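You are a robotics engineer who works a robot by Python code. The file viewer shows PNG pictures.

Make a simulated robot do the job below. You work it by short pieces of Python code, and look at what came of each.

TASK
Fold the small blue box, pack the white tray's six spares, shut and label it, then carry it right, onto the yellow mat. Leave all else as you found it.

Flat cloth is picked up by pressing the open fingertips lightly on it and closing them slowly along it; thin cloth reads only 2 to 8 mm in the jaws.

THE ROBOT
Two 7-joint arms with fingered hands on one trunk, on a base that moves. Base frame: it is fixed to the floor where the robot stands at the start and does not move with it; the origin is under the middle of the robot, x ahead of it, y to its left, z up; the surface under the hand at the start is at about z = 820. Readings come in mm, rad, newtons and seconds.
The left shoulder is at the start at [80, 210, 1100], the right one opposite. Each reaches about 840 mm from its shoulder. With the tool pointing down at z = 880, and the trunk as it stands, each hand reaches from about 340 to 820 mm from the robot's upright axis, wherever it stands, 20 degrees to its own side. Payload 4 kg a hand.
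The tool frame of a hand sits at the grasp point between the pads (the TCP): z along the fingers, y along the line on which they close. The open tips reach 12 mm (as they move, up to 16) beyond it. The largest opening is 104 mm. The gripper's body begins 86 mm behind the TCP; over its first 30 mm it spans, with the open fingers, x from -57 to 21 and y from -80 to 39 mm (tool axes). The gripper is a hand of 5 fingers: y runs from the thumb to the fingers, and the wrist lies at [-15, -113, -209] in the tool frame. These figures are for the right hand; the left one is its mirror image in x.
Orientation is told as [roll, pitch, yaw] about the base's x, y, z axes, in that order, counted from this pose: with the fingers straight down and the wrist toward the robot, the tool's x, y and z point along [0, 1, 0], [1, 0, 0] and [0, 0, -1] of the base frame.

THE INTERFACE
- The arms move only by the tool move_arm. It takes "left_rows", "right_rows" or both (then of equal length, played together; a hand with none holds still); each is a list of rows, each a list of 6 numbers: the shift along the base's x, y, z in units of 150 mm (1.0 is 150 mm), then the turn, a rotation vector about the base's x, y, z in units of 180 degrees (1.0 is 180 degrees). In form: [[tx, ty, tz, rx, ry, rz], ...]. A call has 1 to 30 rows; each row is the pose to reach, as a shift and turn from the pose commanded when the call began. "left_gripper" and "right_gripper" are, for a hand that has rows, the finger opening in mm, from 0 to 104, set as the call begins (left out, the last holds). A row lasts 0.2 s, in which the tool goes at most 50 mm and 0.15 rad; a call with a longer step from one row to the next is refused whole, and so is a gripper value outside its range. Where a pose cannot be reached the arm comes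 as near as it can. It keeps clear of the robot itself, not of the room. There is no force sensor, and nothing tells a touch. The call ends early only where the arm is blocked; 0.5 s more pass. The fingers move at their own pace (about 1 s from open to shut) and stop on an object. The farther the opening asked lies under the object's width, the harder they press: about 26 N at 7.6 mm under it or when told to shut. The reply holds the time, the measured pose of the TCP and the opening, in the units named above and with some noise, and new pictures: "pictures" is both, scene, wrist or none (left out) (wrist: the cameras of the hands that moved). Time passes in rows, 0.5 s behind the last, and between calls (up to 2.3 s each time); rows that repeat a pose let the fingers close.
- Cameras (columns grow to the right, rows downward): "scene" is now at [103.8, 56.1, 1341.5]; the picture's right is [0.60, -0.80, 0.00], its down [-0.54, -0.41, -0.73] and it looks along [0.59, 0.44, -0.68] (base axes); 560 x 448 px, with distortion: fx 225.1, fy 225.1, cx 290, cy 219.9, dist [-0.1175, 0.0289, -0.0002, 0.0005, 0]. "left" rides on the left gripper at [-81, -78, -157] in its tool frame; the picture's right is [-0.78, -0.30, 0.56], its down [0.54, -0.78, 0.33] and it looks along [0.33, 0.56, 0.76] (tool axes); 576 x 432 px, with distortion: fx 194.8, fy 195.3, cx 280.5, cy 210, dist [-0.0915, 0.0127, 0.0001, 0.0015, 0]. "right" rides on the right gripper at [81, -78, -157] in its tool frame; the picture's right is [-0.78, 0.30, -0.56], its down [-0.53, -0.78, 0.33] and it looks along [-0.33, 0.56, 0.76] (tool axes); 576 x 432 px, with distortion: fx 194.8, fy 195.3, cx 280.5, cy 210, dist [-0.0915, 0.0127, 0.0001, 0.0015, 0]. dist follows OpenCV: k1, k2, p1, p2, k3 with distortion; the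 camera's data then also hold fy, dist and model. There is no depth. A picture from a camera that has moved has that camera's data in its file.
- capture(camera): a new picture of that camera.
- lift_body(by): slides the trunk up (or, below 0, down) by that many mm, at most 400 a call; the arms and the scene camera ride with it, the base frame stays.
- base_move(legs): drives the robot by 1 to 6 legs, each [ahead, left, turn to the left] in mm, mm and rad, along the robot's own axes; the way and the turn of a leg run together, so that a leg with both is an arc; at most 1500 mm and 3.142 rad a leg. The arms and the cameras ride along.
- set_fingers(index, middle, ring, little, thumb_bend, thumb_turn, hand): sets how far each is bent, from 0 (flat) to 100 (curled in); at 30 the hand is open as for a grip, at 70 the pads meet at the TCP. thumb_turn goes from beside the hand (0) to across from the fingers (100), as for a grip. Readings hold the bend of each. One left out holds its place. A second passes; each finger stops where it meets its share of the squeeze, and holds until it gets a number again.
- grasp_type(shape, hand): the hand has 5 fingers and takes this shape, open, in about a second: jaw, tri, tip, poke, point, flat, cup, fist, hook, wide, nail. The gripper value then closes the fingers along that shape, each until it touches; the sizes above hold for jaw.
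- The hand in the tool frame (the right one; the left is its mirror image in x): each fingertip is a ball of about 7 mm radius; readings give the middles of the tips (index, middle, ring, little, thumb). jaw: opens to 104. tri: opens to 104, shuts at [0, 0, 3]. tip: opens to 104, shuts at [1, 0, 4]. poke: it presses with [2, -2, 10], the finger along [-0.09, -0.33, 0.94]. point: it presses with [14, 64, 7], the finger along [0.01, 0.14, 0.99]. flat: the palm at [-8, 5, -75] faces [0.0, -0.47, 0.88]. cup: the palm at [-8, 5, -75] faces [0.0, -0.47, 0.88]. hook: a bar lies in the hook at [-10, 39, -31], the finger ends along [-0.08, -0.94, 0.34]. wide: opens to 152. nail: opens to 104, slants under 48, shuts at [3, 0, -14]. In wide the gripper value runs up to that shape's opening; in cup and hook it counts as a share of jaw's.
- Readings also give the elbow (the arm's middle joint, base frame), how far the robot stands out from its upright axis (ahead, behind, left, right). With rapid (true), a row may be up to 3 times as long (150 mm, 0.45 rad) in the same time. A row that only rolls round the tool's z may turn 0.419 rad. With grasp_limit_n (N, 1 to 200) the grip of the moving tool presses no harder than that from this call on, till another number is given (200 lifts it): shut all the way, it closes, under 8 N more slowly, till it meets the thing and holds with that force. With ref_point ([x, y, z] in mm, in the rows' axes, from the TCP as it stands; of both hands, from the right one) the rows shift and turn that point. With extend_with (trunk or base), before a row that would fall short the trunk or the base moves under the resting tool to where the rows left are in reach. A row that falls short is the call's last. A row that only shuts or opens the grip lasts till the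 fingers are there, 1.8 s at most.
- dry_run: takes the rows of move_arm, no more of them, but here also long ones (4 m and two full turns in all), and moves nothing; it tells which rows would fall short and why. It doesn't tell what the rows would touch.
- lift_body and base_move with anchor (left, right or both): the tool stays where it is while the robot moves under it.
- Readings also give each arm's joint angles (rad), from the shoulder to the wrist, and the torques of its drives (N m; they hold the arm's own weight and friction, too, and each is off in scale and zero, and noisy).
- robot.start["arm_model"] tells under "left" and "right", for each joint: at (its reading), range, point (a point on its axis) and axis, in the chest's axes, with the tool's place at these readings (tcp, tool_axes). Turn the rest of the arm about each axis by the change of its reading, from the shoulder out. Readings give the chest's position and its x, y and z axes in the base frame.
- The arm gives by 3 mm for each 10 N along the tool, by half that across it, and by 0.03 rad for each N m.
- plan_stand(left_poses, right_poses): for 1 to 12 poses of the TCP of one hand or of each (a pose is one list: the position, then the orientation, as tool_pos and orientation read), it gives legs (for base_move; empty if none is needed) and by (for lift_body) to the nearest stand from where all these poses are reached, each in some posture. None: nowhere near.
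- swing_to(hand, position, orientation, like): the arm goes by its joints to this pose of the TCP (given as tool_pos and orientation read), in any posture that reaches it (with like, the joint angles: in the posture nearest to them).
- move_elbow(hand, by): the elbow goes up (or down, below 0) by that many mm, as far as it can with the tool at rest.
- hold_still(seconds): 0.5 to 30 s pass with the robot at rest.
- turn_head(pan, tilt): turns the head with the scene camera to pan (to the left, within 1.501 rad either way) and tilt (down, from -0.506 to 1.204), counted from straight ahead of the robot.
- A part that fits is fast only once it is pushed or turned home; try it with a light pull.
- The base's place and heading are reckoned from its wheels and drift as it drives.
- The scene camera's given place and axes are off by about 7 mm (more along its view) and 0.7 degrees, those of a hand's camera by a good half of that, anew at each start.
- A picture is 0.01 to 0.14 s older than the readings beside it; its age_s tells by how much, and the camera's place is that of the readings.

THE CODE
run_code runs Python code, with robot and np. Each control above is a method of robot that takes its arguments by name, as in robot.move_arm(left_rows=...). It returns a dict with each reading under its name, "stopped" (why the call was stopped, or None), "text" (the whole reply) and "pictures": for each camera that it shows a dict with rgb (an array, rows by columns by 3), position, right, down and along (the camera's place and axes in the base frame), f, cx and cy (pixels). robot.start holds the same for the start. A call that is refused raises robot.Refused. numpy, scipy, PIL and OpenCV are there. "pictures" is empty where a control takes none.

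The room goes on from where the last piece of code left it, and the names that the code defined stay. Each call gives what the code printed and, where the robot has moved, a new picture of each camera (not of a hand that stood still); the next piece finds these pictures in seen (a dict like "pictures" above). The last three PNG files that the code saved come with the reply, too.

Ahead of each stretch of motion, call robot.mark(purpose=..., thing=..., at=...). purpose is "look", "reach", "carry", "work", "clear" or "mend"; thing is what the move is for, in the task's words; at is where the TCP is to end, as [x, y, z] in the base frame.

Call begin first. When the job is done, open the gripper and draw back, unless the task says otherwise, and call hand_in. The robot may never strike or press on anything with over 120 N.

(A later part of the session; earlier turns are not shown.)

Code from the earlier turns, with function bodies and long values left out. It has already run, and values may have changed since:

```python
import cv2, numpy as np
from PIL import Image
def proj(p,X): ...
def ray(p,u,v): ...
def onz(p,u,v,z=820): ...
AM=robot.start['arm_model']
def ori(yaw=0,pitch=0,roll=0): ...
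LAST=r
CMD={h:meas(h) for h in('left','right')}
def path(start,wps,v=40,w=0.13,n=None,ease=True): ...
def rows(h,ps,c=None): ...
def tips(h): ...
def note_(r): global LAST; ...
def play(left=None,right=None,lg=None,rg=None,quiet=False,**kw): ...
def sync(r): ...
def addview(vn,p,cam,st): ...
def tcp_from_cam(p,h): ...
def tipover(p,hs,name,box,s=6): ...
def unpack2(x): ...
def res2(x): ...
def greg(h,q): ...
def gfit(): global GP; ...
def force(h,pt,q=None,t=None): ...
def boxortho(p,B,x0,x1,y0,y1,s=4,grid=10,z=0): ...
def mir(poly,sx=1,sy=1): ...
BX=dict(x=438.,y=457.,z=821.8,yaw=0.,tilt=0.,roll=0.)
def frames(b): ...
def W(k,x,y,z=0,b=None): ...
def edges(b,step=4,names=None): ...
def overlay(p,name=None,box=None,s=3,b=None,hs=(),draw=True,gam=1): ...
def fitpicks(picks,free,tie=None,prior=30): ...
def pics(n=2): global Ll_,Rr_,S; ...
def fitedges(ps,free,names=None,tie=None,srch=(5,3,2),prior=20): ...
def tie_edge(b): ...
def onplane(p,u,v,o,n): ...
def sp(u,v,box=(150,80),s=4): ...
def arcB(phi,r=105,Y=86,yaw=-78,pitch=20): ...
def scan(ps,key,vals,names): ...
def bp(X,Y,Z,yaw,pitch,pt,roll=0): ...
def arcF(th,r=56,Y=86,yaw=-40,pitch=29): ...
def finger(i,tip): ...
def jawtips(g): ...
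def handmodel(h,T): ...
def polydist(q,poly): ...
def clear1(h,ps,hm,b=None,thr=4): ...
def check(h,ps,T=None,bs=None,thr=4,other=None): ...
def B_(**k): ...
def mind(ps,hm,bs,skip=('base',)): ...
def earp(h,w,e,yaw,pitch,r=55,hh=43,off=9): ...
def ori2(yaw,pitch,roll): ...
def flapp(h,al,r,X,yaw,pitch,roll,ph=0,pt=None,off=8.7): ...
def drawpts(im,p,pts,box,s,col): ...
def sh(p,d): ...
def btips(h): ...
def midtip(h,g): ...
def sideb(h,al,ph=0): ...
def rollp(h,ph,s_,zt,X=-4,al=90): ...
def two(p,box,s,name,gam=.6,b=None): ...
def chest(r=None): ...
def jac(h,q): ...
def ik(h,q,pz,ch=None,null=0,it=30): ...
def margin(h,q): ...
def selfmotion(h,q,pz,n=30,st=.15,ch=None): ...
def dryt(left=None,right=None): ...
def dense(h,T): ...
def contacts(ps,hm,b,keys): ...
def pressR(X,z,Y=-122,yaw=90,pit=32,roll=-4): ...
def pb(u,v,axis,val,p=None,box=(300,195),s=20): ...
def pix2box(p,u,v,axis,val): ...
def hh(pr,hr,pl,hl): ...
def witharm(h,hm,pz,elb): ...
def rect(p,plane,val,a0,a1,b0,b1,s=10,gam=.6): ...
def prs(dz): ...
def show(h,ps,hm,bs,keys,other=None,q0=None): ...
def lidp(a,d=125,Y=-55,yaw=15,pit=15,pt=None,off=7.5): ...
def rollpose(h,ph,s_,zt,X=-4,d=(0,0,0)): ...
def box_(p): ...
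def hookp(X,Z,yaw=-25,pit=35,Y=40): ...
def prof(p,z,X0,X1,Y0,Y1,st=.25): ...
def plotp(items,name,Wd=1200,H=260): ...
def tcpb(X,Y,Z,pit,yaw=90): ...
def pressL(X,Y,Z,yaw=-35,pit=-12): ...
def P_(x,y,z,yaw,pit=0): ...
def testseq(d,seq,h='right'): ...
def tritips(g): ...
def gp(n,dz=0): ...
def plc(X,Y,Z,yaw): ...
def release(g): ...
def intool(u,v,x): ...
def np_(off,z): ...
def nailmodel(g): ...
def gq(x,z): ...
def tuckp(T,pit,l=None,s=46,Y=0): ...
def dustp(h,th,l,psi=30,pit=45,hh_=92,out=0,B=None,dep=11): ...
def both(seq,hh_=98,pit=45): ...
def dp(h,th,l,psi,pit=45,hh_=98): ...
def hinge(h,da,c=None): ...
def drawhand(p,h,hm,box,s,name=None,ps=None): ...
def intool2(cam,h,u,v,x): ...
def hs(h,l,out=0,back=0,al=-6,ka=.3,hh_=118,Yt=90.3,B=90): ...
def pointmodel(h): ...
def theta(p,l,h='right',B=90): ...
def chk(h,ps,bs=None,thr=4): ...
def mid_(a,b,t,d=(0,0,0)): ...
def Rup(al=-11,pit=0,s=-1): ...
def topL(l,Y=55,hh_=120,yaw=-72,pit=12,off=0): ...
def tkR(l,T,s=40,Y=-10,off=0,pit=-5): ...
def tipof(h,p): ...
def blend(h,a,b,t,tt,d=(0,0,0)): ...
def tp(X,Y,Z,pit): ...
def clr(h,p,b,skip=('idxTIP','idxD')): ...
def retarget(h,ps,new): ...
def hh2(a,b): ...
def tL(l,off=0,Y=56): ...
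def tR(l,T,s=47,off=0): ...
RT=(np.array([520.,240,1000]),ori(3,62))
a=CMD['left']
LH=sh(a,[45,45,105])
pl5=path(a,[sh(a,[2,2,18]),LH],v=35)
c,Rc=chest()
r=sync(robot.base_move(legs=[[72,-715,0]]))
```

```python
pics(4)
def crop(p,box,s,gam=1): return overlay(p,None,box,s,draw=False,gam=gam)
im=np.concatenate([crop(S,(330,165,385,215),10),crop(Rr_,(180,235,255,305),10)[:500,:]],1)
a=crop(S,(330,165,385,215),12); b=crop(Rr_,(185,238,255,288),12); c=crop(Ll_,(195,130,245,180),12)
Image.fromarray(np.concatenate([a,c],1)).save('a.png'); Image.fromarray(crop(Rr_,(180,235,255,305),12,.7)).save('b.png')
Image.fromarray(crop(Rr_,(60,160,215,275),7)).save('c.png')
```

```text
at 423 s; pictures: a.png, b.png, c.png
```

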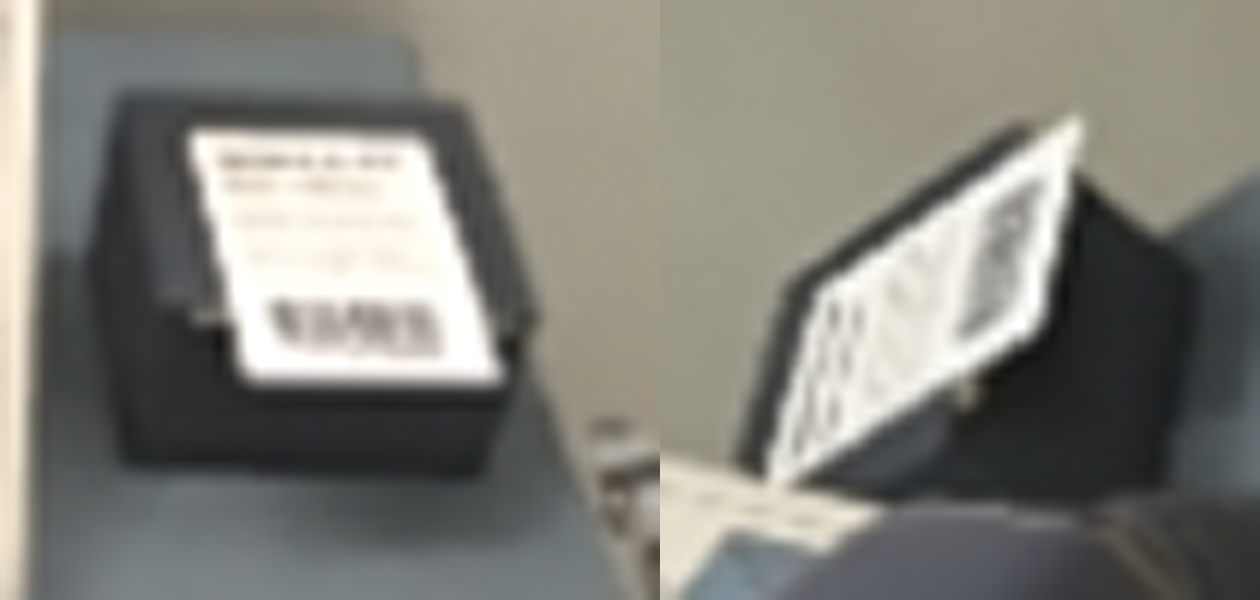

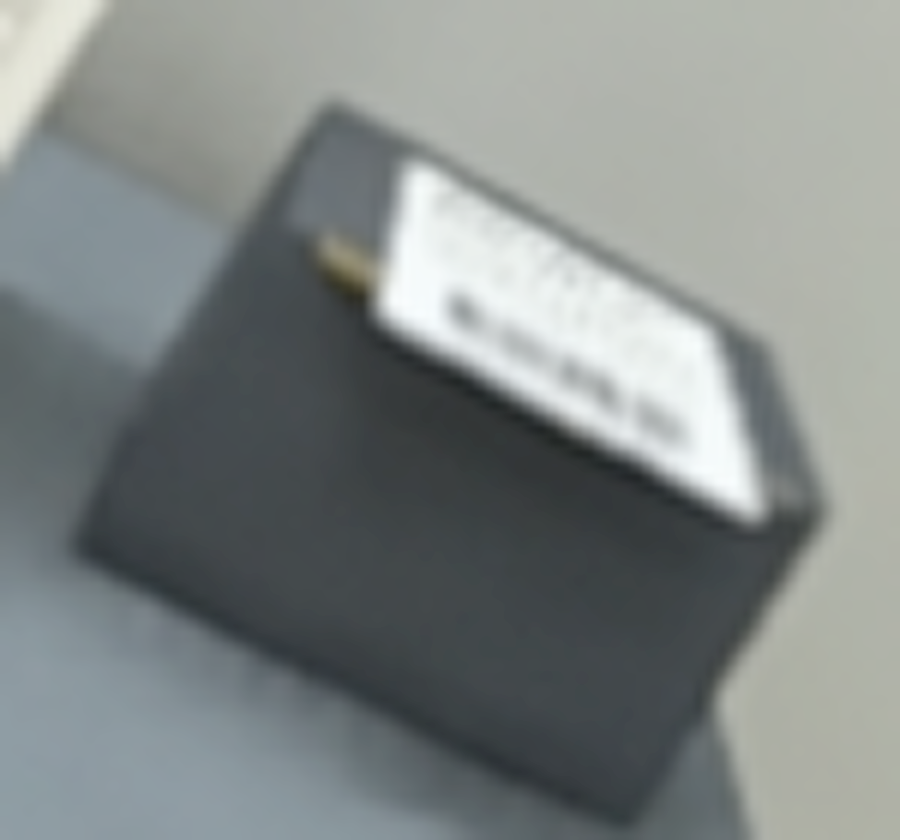

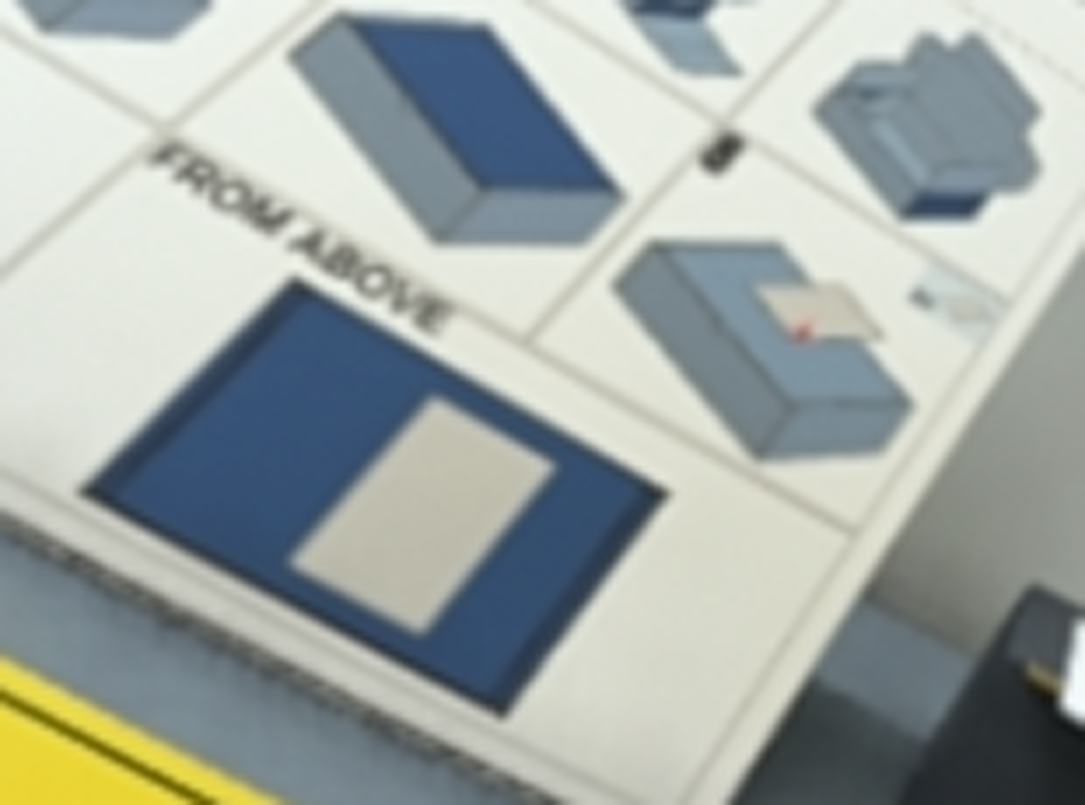

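```python
def px(box,s,u,v): return (box[0]+u/s-.5,box[1]+v/s-.5)
def tri3(obs):
    A=np.zeros((3,3));b=np.zeros(3)
    ds=[]
    for p,uv in obs:
        d=np.array(ray(p,*uv)).ravel(); d=d/np.linalg.norm(d); M=np.eye(3)-np.outer(d,d); A+=M; b+=M@p['position']; ds.append((M,p['position']))
    x=np.linalg.solve(A,b); return x,[round(float(np.linalg.norm(M@(x-c))),1) for M,c in ds]
bS=(330,165);bL=(195,130);bR=(180,235)
cor={'fl':[(S,px(bS,12,248,383)),(Ll_,px(bL,12,1034-660,337)),(Rr_,px(bR,12,375,320))],
'fr':[(S,px(bS,12,506,383)),(Ll_,px(bL,12,1084-660,112)),(Rr_,px(bR,12,772,525))],
'bl':[(S,px(bS,12,188,130)),(Ll_,px(bL,12,765-660,492)),(Rr_,px(bR,12,403,155))],
'br':[(S,px(bS,12,422,134)),(Ll_,px(bL,12,818-660,285)),(Rr_,px(bR,12,712,322))]}
LC={}
for k,o in cor.items():
    x,e=tri3(o); LC[k]=x; print(k,x.round(1),e)
print('peel bar',tri3([(S,px(bS,12,193,318)),(Ll_,px(bL,12,965-660,402)),(Rr_,px(bR,12,318,248))]))
print('blk bottom',onz(S,*px(bS,12,125,467),820).round(0),onz(S,*px(bS,12,482,472),820).round(0),onz(Rr_,*px(bR,12,75,552),820).round(0),onz(Rr_,*px(bR,12,625,830),820).round(0))
# card
bC=(60,160)
def und(p,uv):
    d=np.array(ray(p,*uv)).ravel(); return [d@p['right']/(d@p['along']),d@p['down']/(d@p['along'])]
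Q=np.float32([und(Rr_,px(bC,7,*u)) for u in[(297,274),(670,493),(505,719),(79,491)]])
Hh=cv2.getPerspectiveTransform(Q,np.float32([(75.3,116.5),(75.3,-116.5),(-75.3,-116.5),(-75.3,116.5)]))
Lq=cv2.perspectiveTransform(np.float32([[und(Rr_,px(bC,7,*u)) for u in[(435,396),(557,466),(423,636),(289,564)]]]),Hh)[0]
print(Lq.round(1),Lq.mean(0))
```

```text
fl [ 821.5 -471.6  893.7] [1.3, 1.3, 0.5]
fr [ 818.  -549.4  895.7] [0.7, 0.4, 0.6]
bl [ 932.6 -472.7  898.5] [2.2, 1.7, 1.2]
br [ 931.  -549.6  899.6] [1.9, 1.4, 1.1]
peel bar (array([ 845.1842, -459.6792,  895.3303]), [1.5, 1.5, 1.6])
blk bottom [ 860. -452.  820.] [ 858. -571.  820.] [ 862. -453.  820.] [ 857. -570.  820.]
[[ 56.   17.9]
 [ 56.3 -57.3]
 [-57.6 -57.5]
 [-57.7  17.4]] [ -0.7859 -19.8657]
at 423 s; pictures: none, as the robot has not moved
```

```python
G=(np.array([829.,-508.5,897.5]),ori(0,64))
PG=sh(G,[-62,0,10])
pa=path(CMD['right'],[sh(PG,[-60,3,22]),PG],v=42)
print(len(pa),robot.dry_run(right_rows=rows('right',pa+[mid_(PG,G,.5),G]))['text'][:600])
for g in(104,40,0):
    hm=handmodel('right',tritips(g)); Wp=hm[1]@G[1].T+G[0]
    print(g,[(n,w.round(0).tolist()) for n,w in zip(hm[0],Wp) if 'TIP' in n or n in('wrist','cam')],(Wp[:,2]-hm[2]).min())
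```

```text
6 every row is in reach
right fingertips at the last pose, as now bent (base frame): [[855.0, -493.0, 953.0], [773.0, -517.0, 916.0], [766.0, -532.0, 916.0], [763.0, -544.0, 918.0], [818.0, -489.0, 937.0]]
104 [('idxTIP', [858.0, -500.0, 949.0]), ('midTIP', [858.0, -518.0, 949.0]), ('ringTIP', [771.0, -533.0, 915.0]), ('litTIP', [767.0, -546.0, 917.0]), ('thTIP', [805.0, -508.0, 842.0]), ('wrist', [592.0, -544.0, 888.0]), ('wrist', [592.0, -504.0, 888.0]), ('cam', [640.0, -422.0, 894.0])] 834.7572437816827
40 [('idxTIP', [845.0, -500.0, 920.0]), ('midTIP', [845.0, -518.0, 920.0]), ('ringTIP', [771.0, -533.0, 915.0]), ('litTIP', [767.0, -546.0, 917.0]), ('thTIP', [819.0, -508.0, 871.0]), ('wrist', [592.0, -544.0, 888.0]), ('wrist', [592.0, -504.0, 888.0]), ('cam', [640.0, -422.0, 894.0])] 837.5558424471113
0 [('idxTIP', [836.0, -500.0, 902.0]), ('midTIP', [835.0, -518.0, 902.0]), ('ringTIP', [771.0, -533.0, 915.0]), ('litTIP', [767.0, -546.0, 917.0]), ('thTIP', [828.0, -508.0, 889.0]), ('wrist', [592.0, -544.0, 888.0]), ('wrist', [592.0, -504.0, 888.0]), ('cam', [640.0, -422.0, 894.0])] 837.5558424471113
at 423 s; pictures: scene
```

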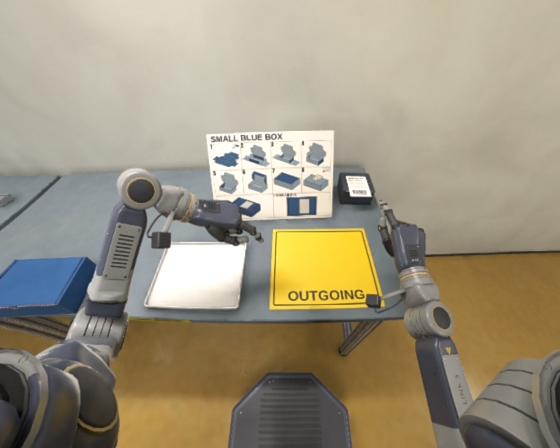

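```python
robot.mark(purpose='reach',thing='label',at=[float(v) for v in G[0]])
note_(robot.grasp_type(shape='tri',hand='right'))
PG=sh(G,[-48,0,6])
pa=path(CMD['right'],[sh(PG,[-70,3,24]),PG],v=32)
play(right=pa,rg=36)
pics(3)
overlay(Rr_,'r.png',(190,140,350,290),6,draw=False,gam=.7,hs=('right',))
overlay(Ll_,'l.png',(180,100,290,200),8,draw=False,gam=.8,hs=('right',))
overlay(S,'s.png',(320,160,410,250),9,draw=False,hs=('right',))
print(LAST['right_fingertips'])
```

```text
right tcp [ 779.5 -506.1  903.6] err [-1.5  2.4  0.1] rot [ 0.   0.2 -0. ] gap 36.2 q [-0.185, 0.26, 0.473, 1.237, -0.843, 0.391, 0.737] elb [250.9, -438.8, 906.7]
[[9.2, 24.5, 3.9], [-9.1, 24.8, 4.3], [-25.1, -6.8, -54.7], [-36.9, -8.6, -60.9], [-0.4, -25.6, 2.9]]
at 426 s; pictures: scene, right, r.png, l.png, s.png
```

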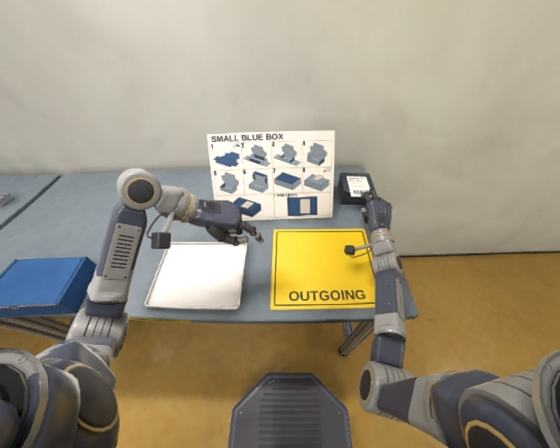

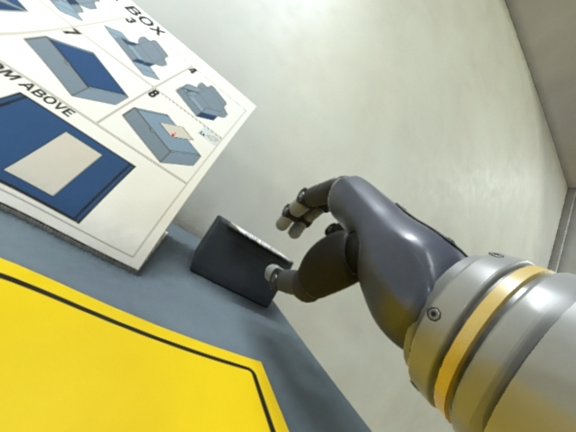

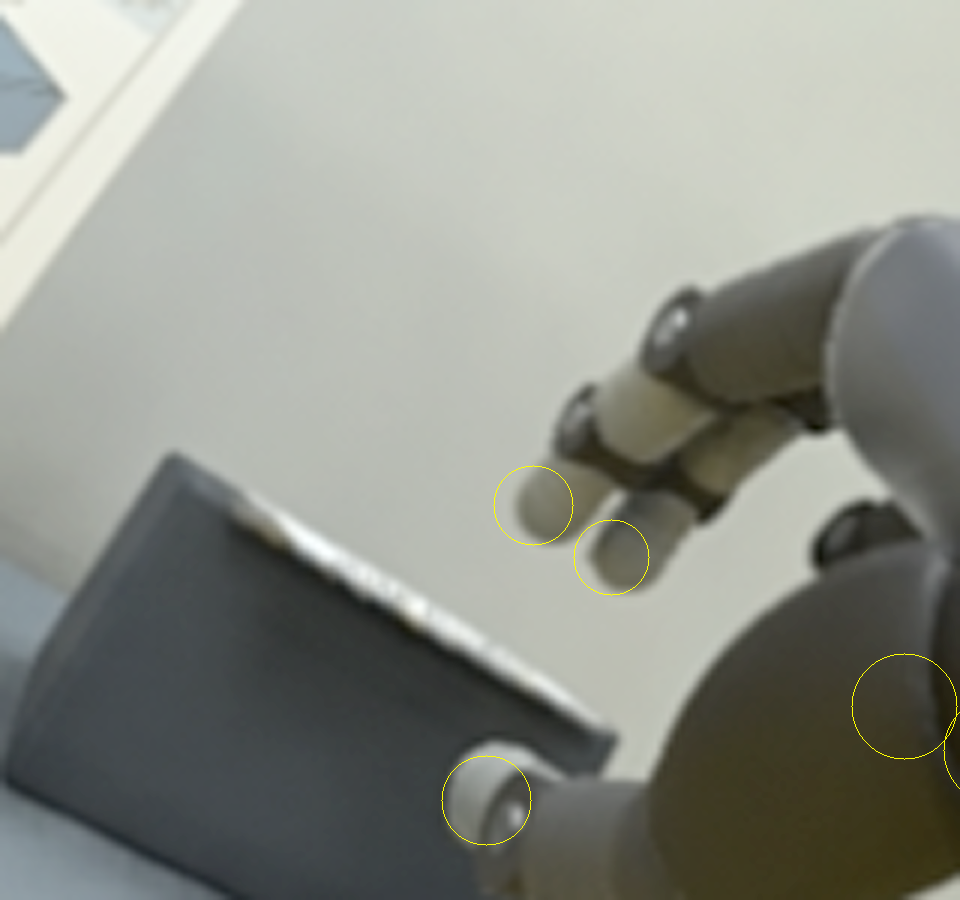

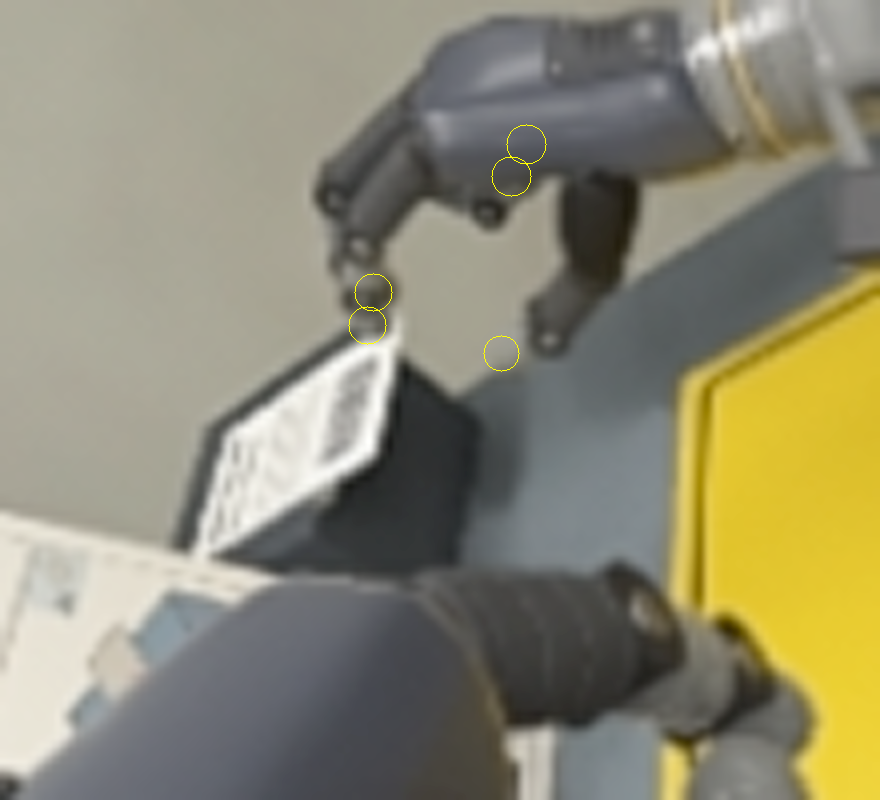

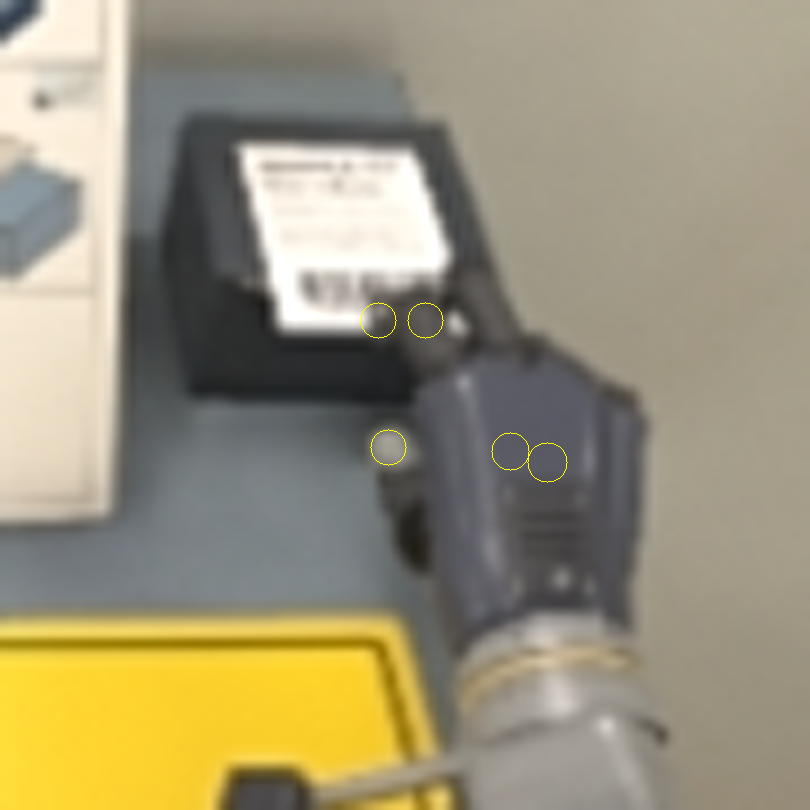

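```python
def onx(p,uv,x):
    d=ray(p,*uv); return p['position']+d*(x-p['position'][0])/d[0]
bx=(190,140)
print(Rr_['position'].round(1))
for u in((287,541),(420,620),(596,735)): print(onx(Rr_,px(bx,6,*u),820).round(1))
for u in((240,492),(420,592)): print(onx(Rr_,px(bx,6,*u),932).round(1))
for k,v in LC.items(): print(k,((proj(Rr_,v)-bx+.5)*6).round(0))
im=overlay(Rr_,None,(215,210,305,280),12,draw=False,gam=.8)
for k,v in LC.items():
    u=((proj(Rr_,v)-(215,210)+.5)*12).ravel(); cv2.circle(im,(int(u[0]),int(u[1])),4,(255,0,0),1)
Image.fromarray(im).save('r.png')
```

```text
[ 603.8 -423.6  903.2]
[ 820.  -468.9  896. ]
[ 820.  -499.1  896.2]
[ 820.  -545.   894.3]
[ 932.  -473.8  897.1]
[ 932.  -533.8  899.5]
fl [291. 558.]
fr [620. 741.]
bl [239. 485.]
br [465. 619.]
at 426 s; pictures: r.png
```

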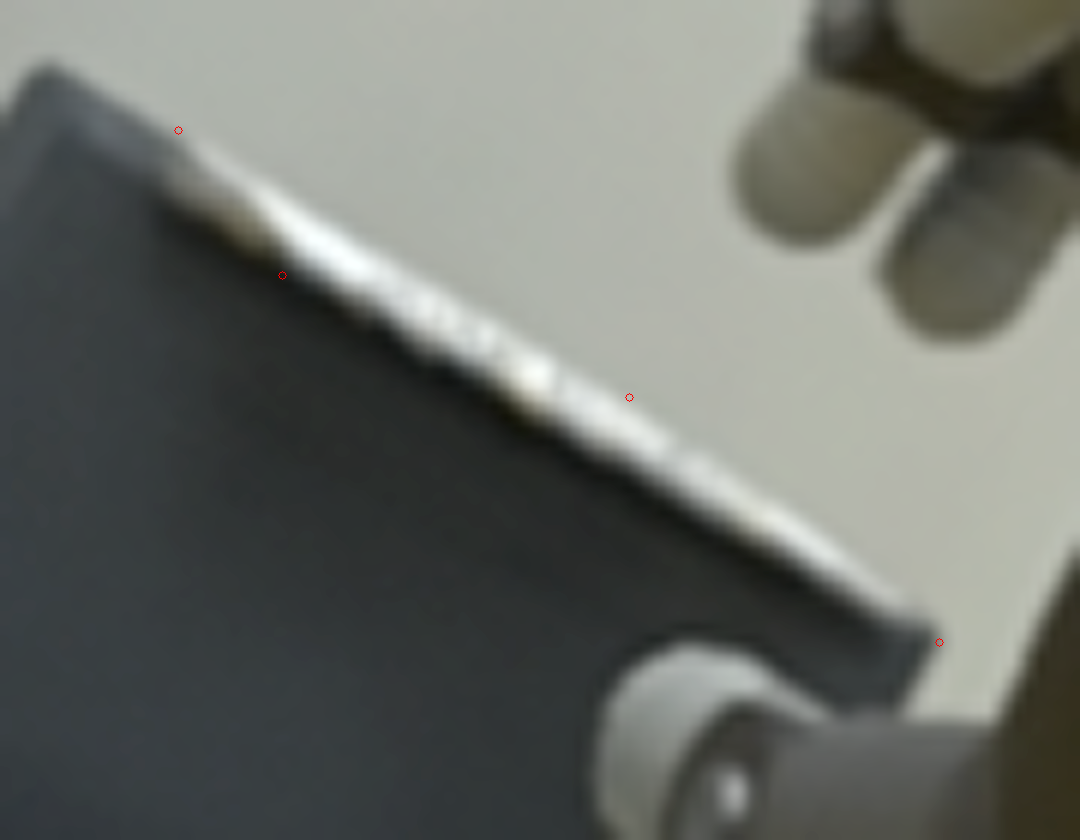

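```python
G=(np.array([831.5,-510.5,899.0]),ori(0,64))
pa=path(CMD['right'],[G],v=18)
robot.mark(purpose='reach',thing='label',at=[float(v) for v in G[0]])
play(right=pa)
play(right=[G],rg=0,grasp_limit_n=14)
pics(3)
overlay(Rr_,'r.png',(170,150,350,300),6,draw=False,gam=.7)
overlay(Ll_,'l.png',(180,100,290,200),8,draw=False,gam=.8)
overlay(S,'s.png',(320,160,410,250),9,draw=False)
print(LAST['right_fingertips'],force('right',[0,0,3]))
```

```text
right tcp [ 830.6 -508.   899.8] err [-0.9  2.5  0.8] rot [0.1 0.2 0. ] gap 36.2 q [-0.122, 0.447, 0.473, 1.0, -0.86, 0.449, 0.665] elb [304.3, -435.2, 918.3]
right tcp [ 830.4 -507.4  900.4] err [-1.1  3.1  1.4] rot [-0.   0.1 -0.1] gap 0.3 q [-0.122, 0.447, 0.473, 1.0, -0.86, 0.45, 0.663] elb [301.5, -439.4, 921.6]
[[8.9, 5.9, 3.0], [-9.3, 5.4, 3.1], [-24.8, -6.5, -57.0], [-35.8, -8.3, -64.2], [-0.1, -6.6, 2.1]] (array([0.6, 0.9, 3. ]), array([ 0.57,  0.14, -0.18, -0.68, -0.04,  0.18, -0.14]))
at 430 s; pictures: scene, right, r.png, l.png, s.png
```

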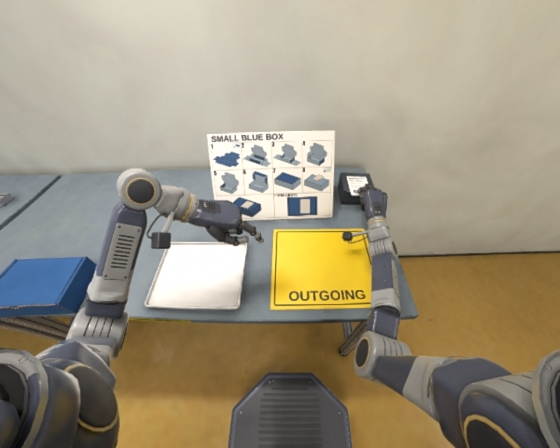

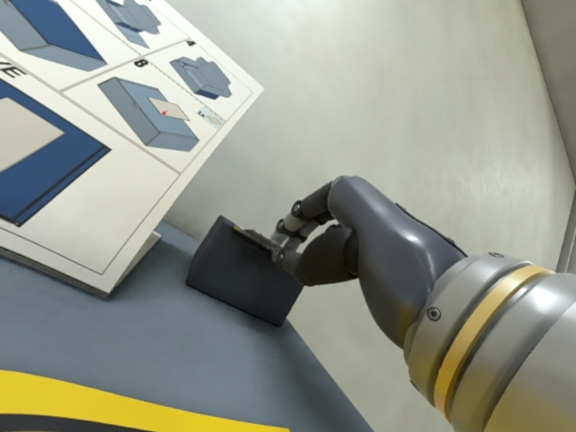

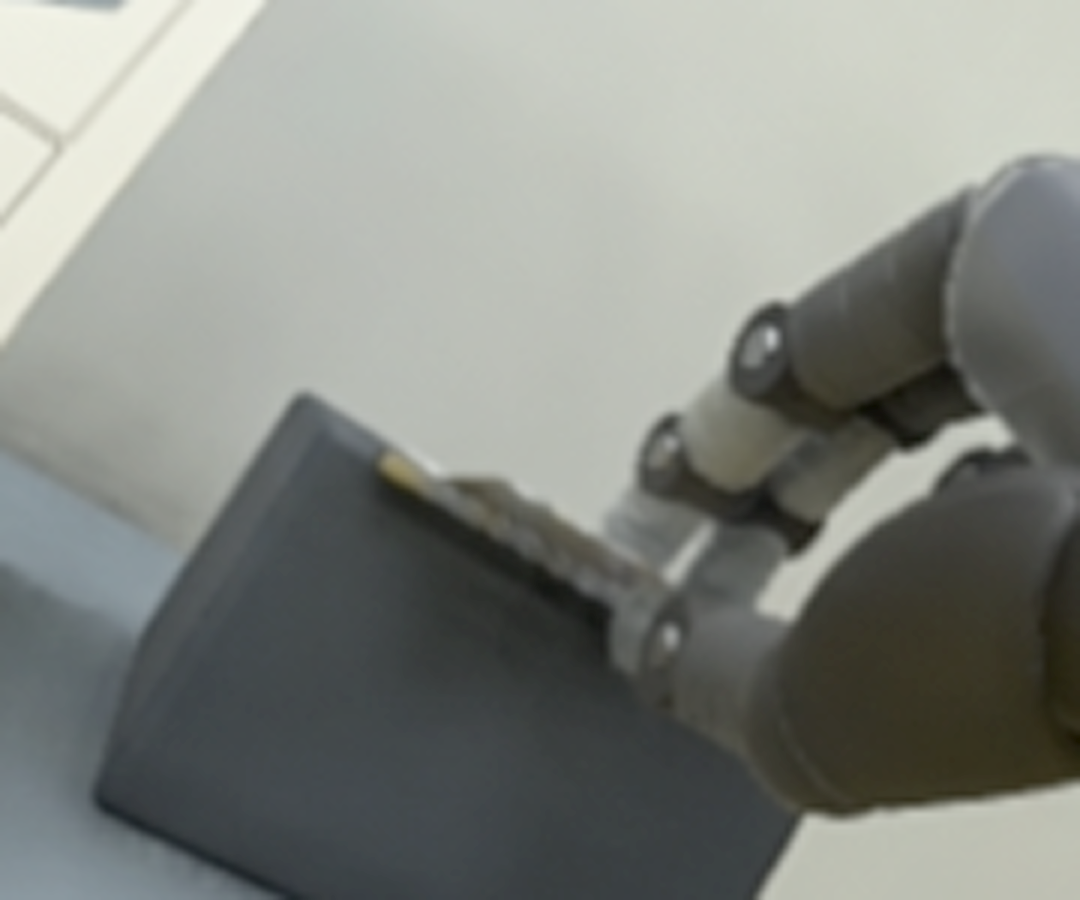

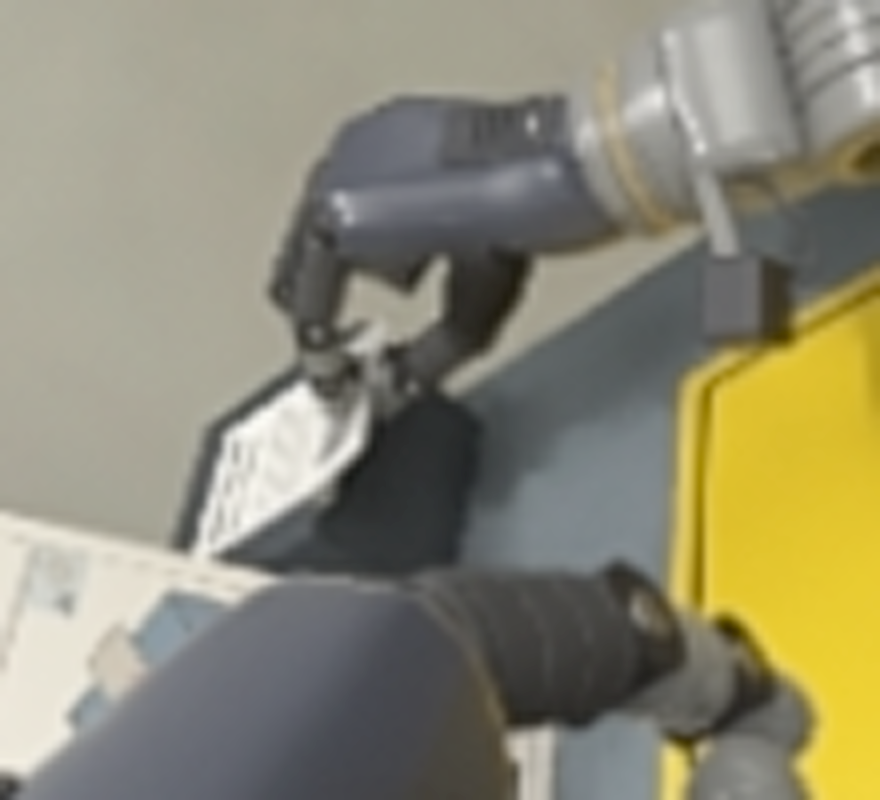

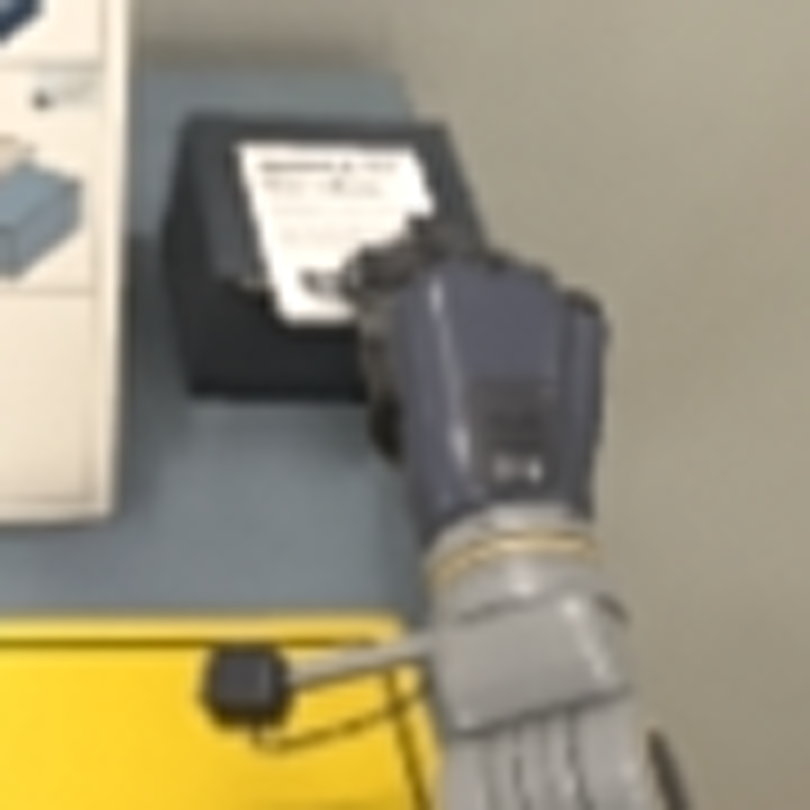

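```python
a=CMD['right']
U=(a[0]+[4,0,45],ori(0,68))
pa=path(a,[sh(a,[2,0,14]),U],v=9)
robot.mark(purpose='carry',thing='label',at=[float(v) for v in U[0]])
play(right=pa)
pics(3)
overlay(Rr_,'r.png',(170,150,350,330),5,draw=False,gam=.7)
overlay(Ll_,'l.png',(170,80,290,200),8,draw=False,gam=.8)
overlay(S,'s.png',(320,150,410,240),9,draw=False)
print(LAST['right_fingertips'],force('right',[0,0,3]))
```

```text
right tcp [ 834.1 -508.7  944.7] err [-1.4  1.8  0.7] rot [-0.2  0.1 -0.1] gap 0.0 q [-0.115, 0.459, 0.445, 1.073, -0.86, 0.433, 0.691] elb [306.0, -435.7, 923.6]
[[9.1, 5.5, 2.7], [-6.8, 3.3, 2.2], [-24.6, -5.3, -64.5], [-36.4, -6.0, -70.1], [0.1, -5.9, 2.1]] (array([0.3, 1. , 1.5]), array([ 0.36,  0.12, -0.03, -0.64,  0.03,  0.16, -0.14]))
at 432 s; pictures: scene, right, r.png, l.png, s.png
```

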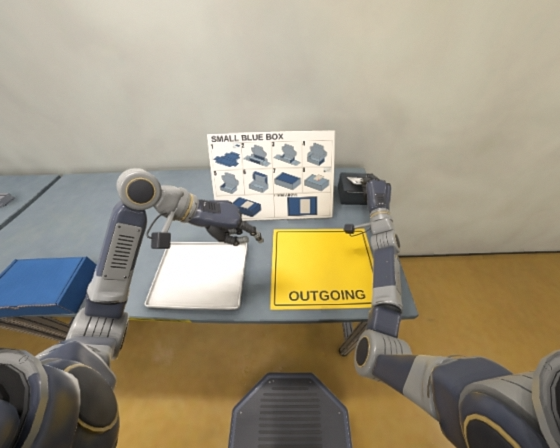

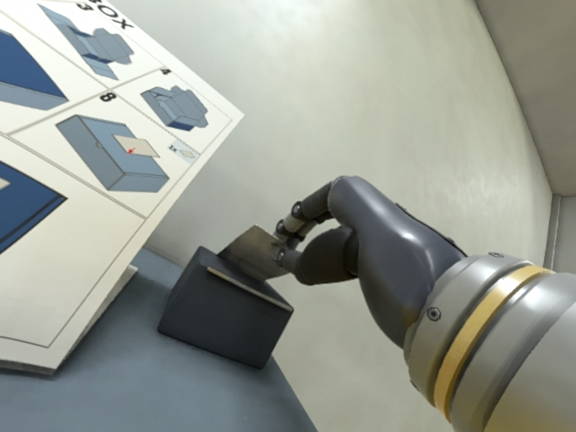

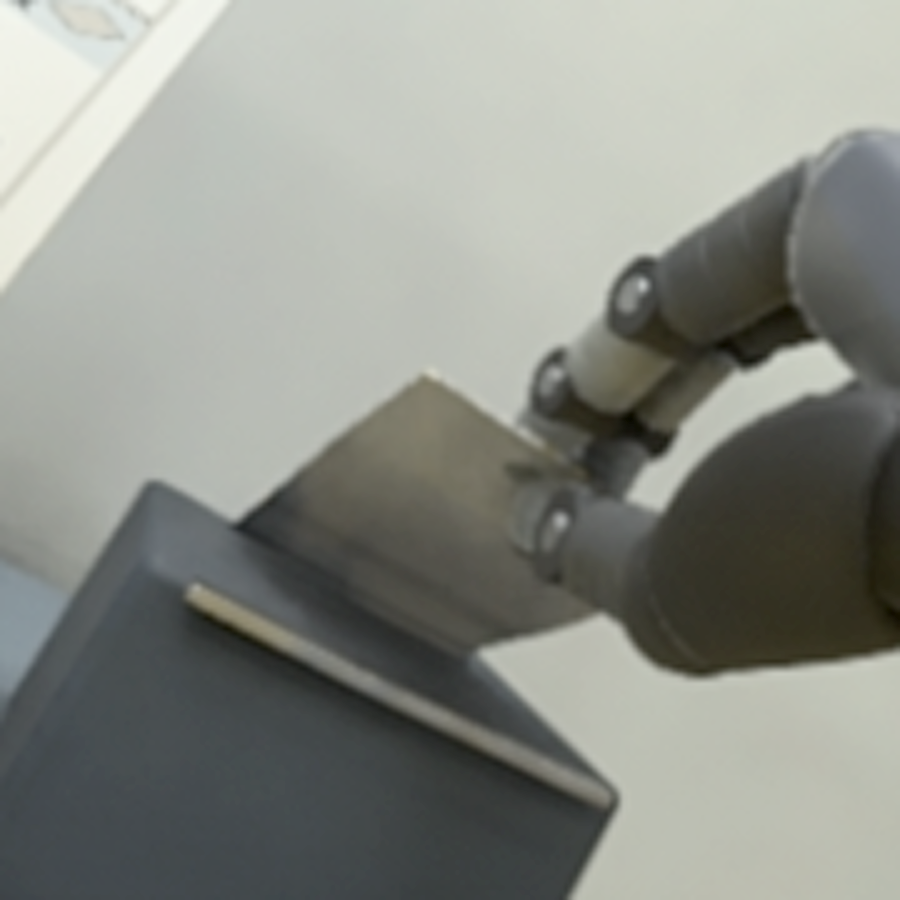

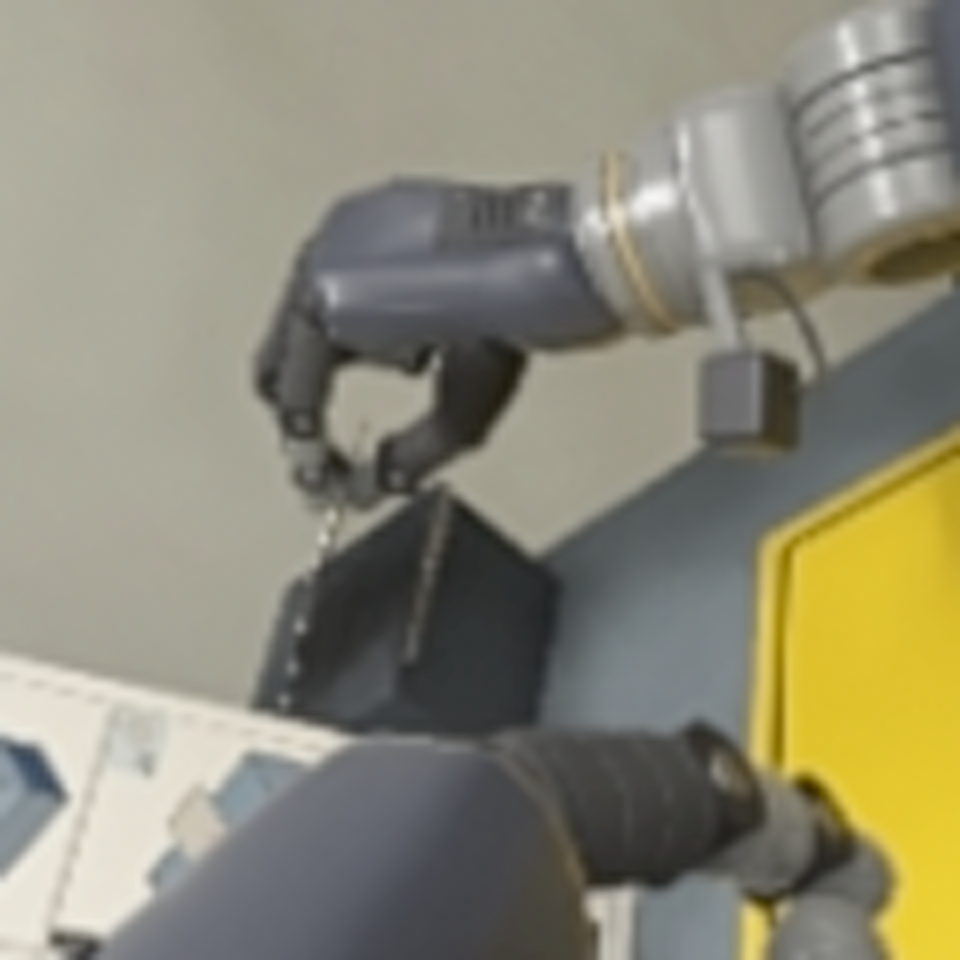

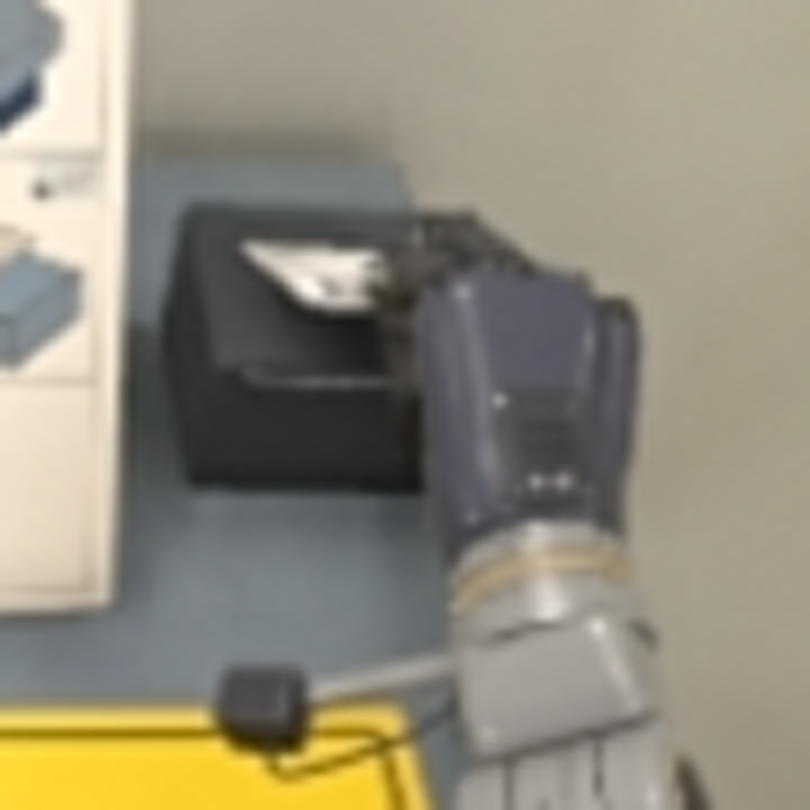

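```python
a=CMD['right']
RT2=(np.array([585.,-430,1000]),ori(2,72))
pa=path(a,[(a[0]+[-3,0,25],ori(0,70)),(a[0]+[-45,2,55],ori(0,72)),(np.array([680.,-480,1003]),ori(1,72)),RT2],v=30)
print(len(pa),dryt(right=pa))
robot.mark(purpose='carry',thing='label',at=[float(v) for v in RT2[0]])
play(right=pa)
pics(3)
overlay(Rr_,'r.png',(170,150,350,330),5,draw=False,gam=.7)
overlay(Ll_,'l.png',(160,20,340,180),6,draw=False,gam=.8)
overlay(S,'s.png',(300,150,420,280),8,draw=False)
print(LAST['right_fingertips'])
```

```text
12 every row is in reach
right tcp [ 582.2 -431.5  999.9] err [-2.8 -1.5 -0.1] rot [-0.3 -0.1 -0.4] gap 0.0 q [0.105, -0.436, -0.096, 2.007, -0.178, 0.339, 0.14] elb [49.4, -447.7, 938.2]
[[8.3, 5.9, 3.6], [-8.4, 2.6, 3.1], [-25.2, -3.8, -65.5], [-36.4, -6.0, -70.1], [0.9, -6.4, 2.5]]
at 435 s; pictures: scene, right, r.png, l.png, s.png
```

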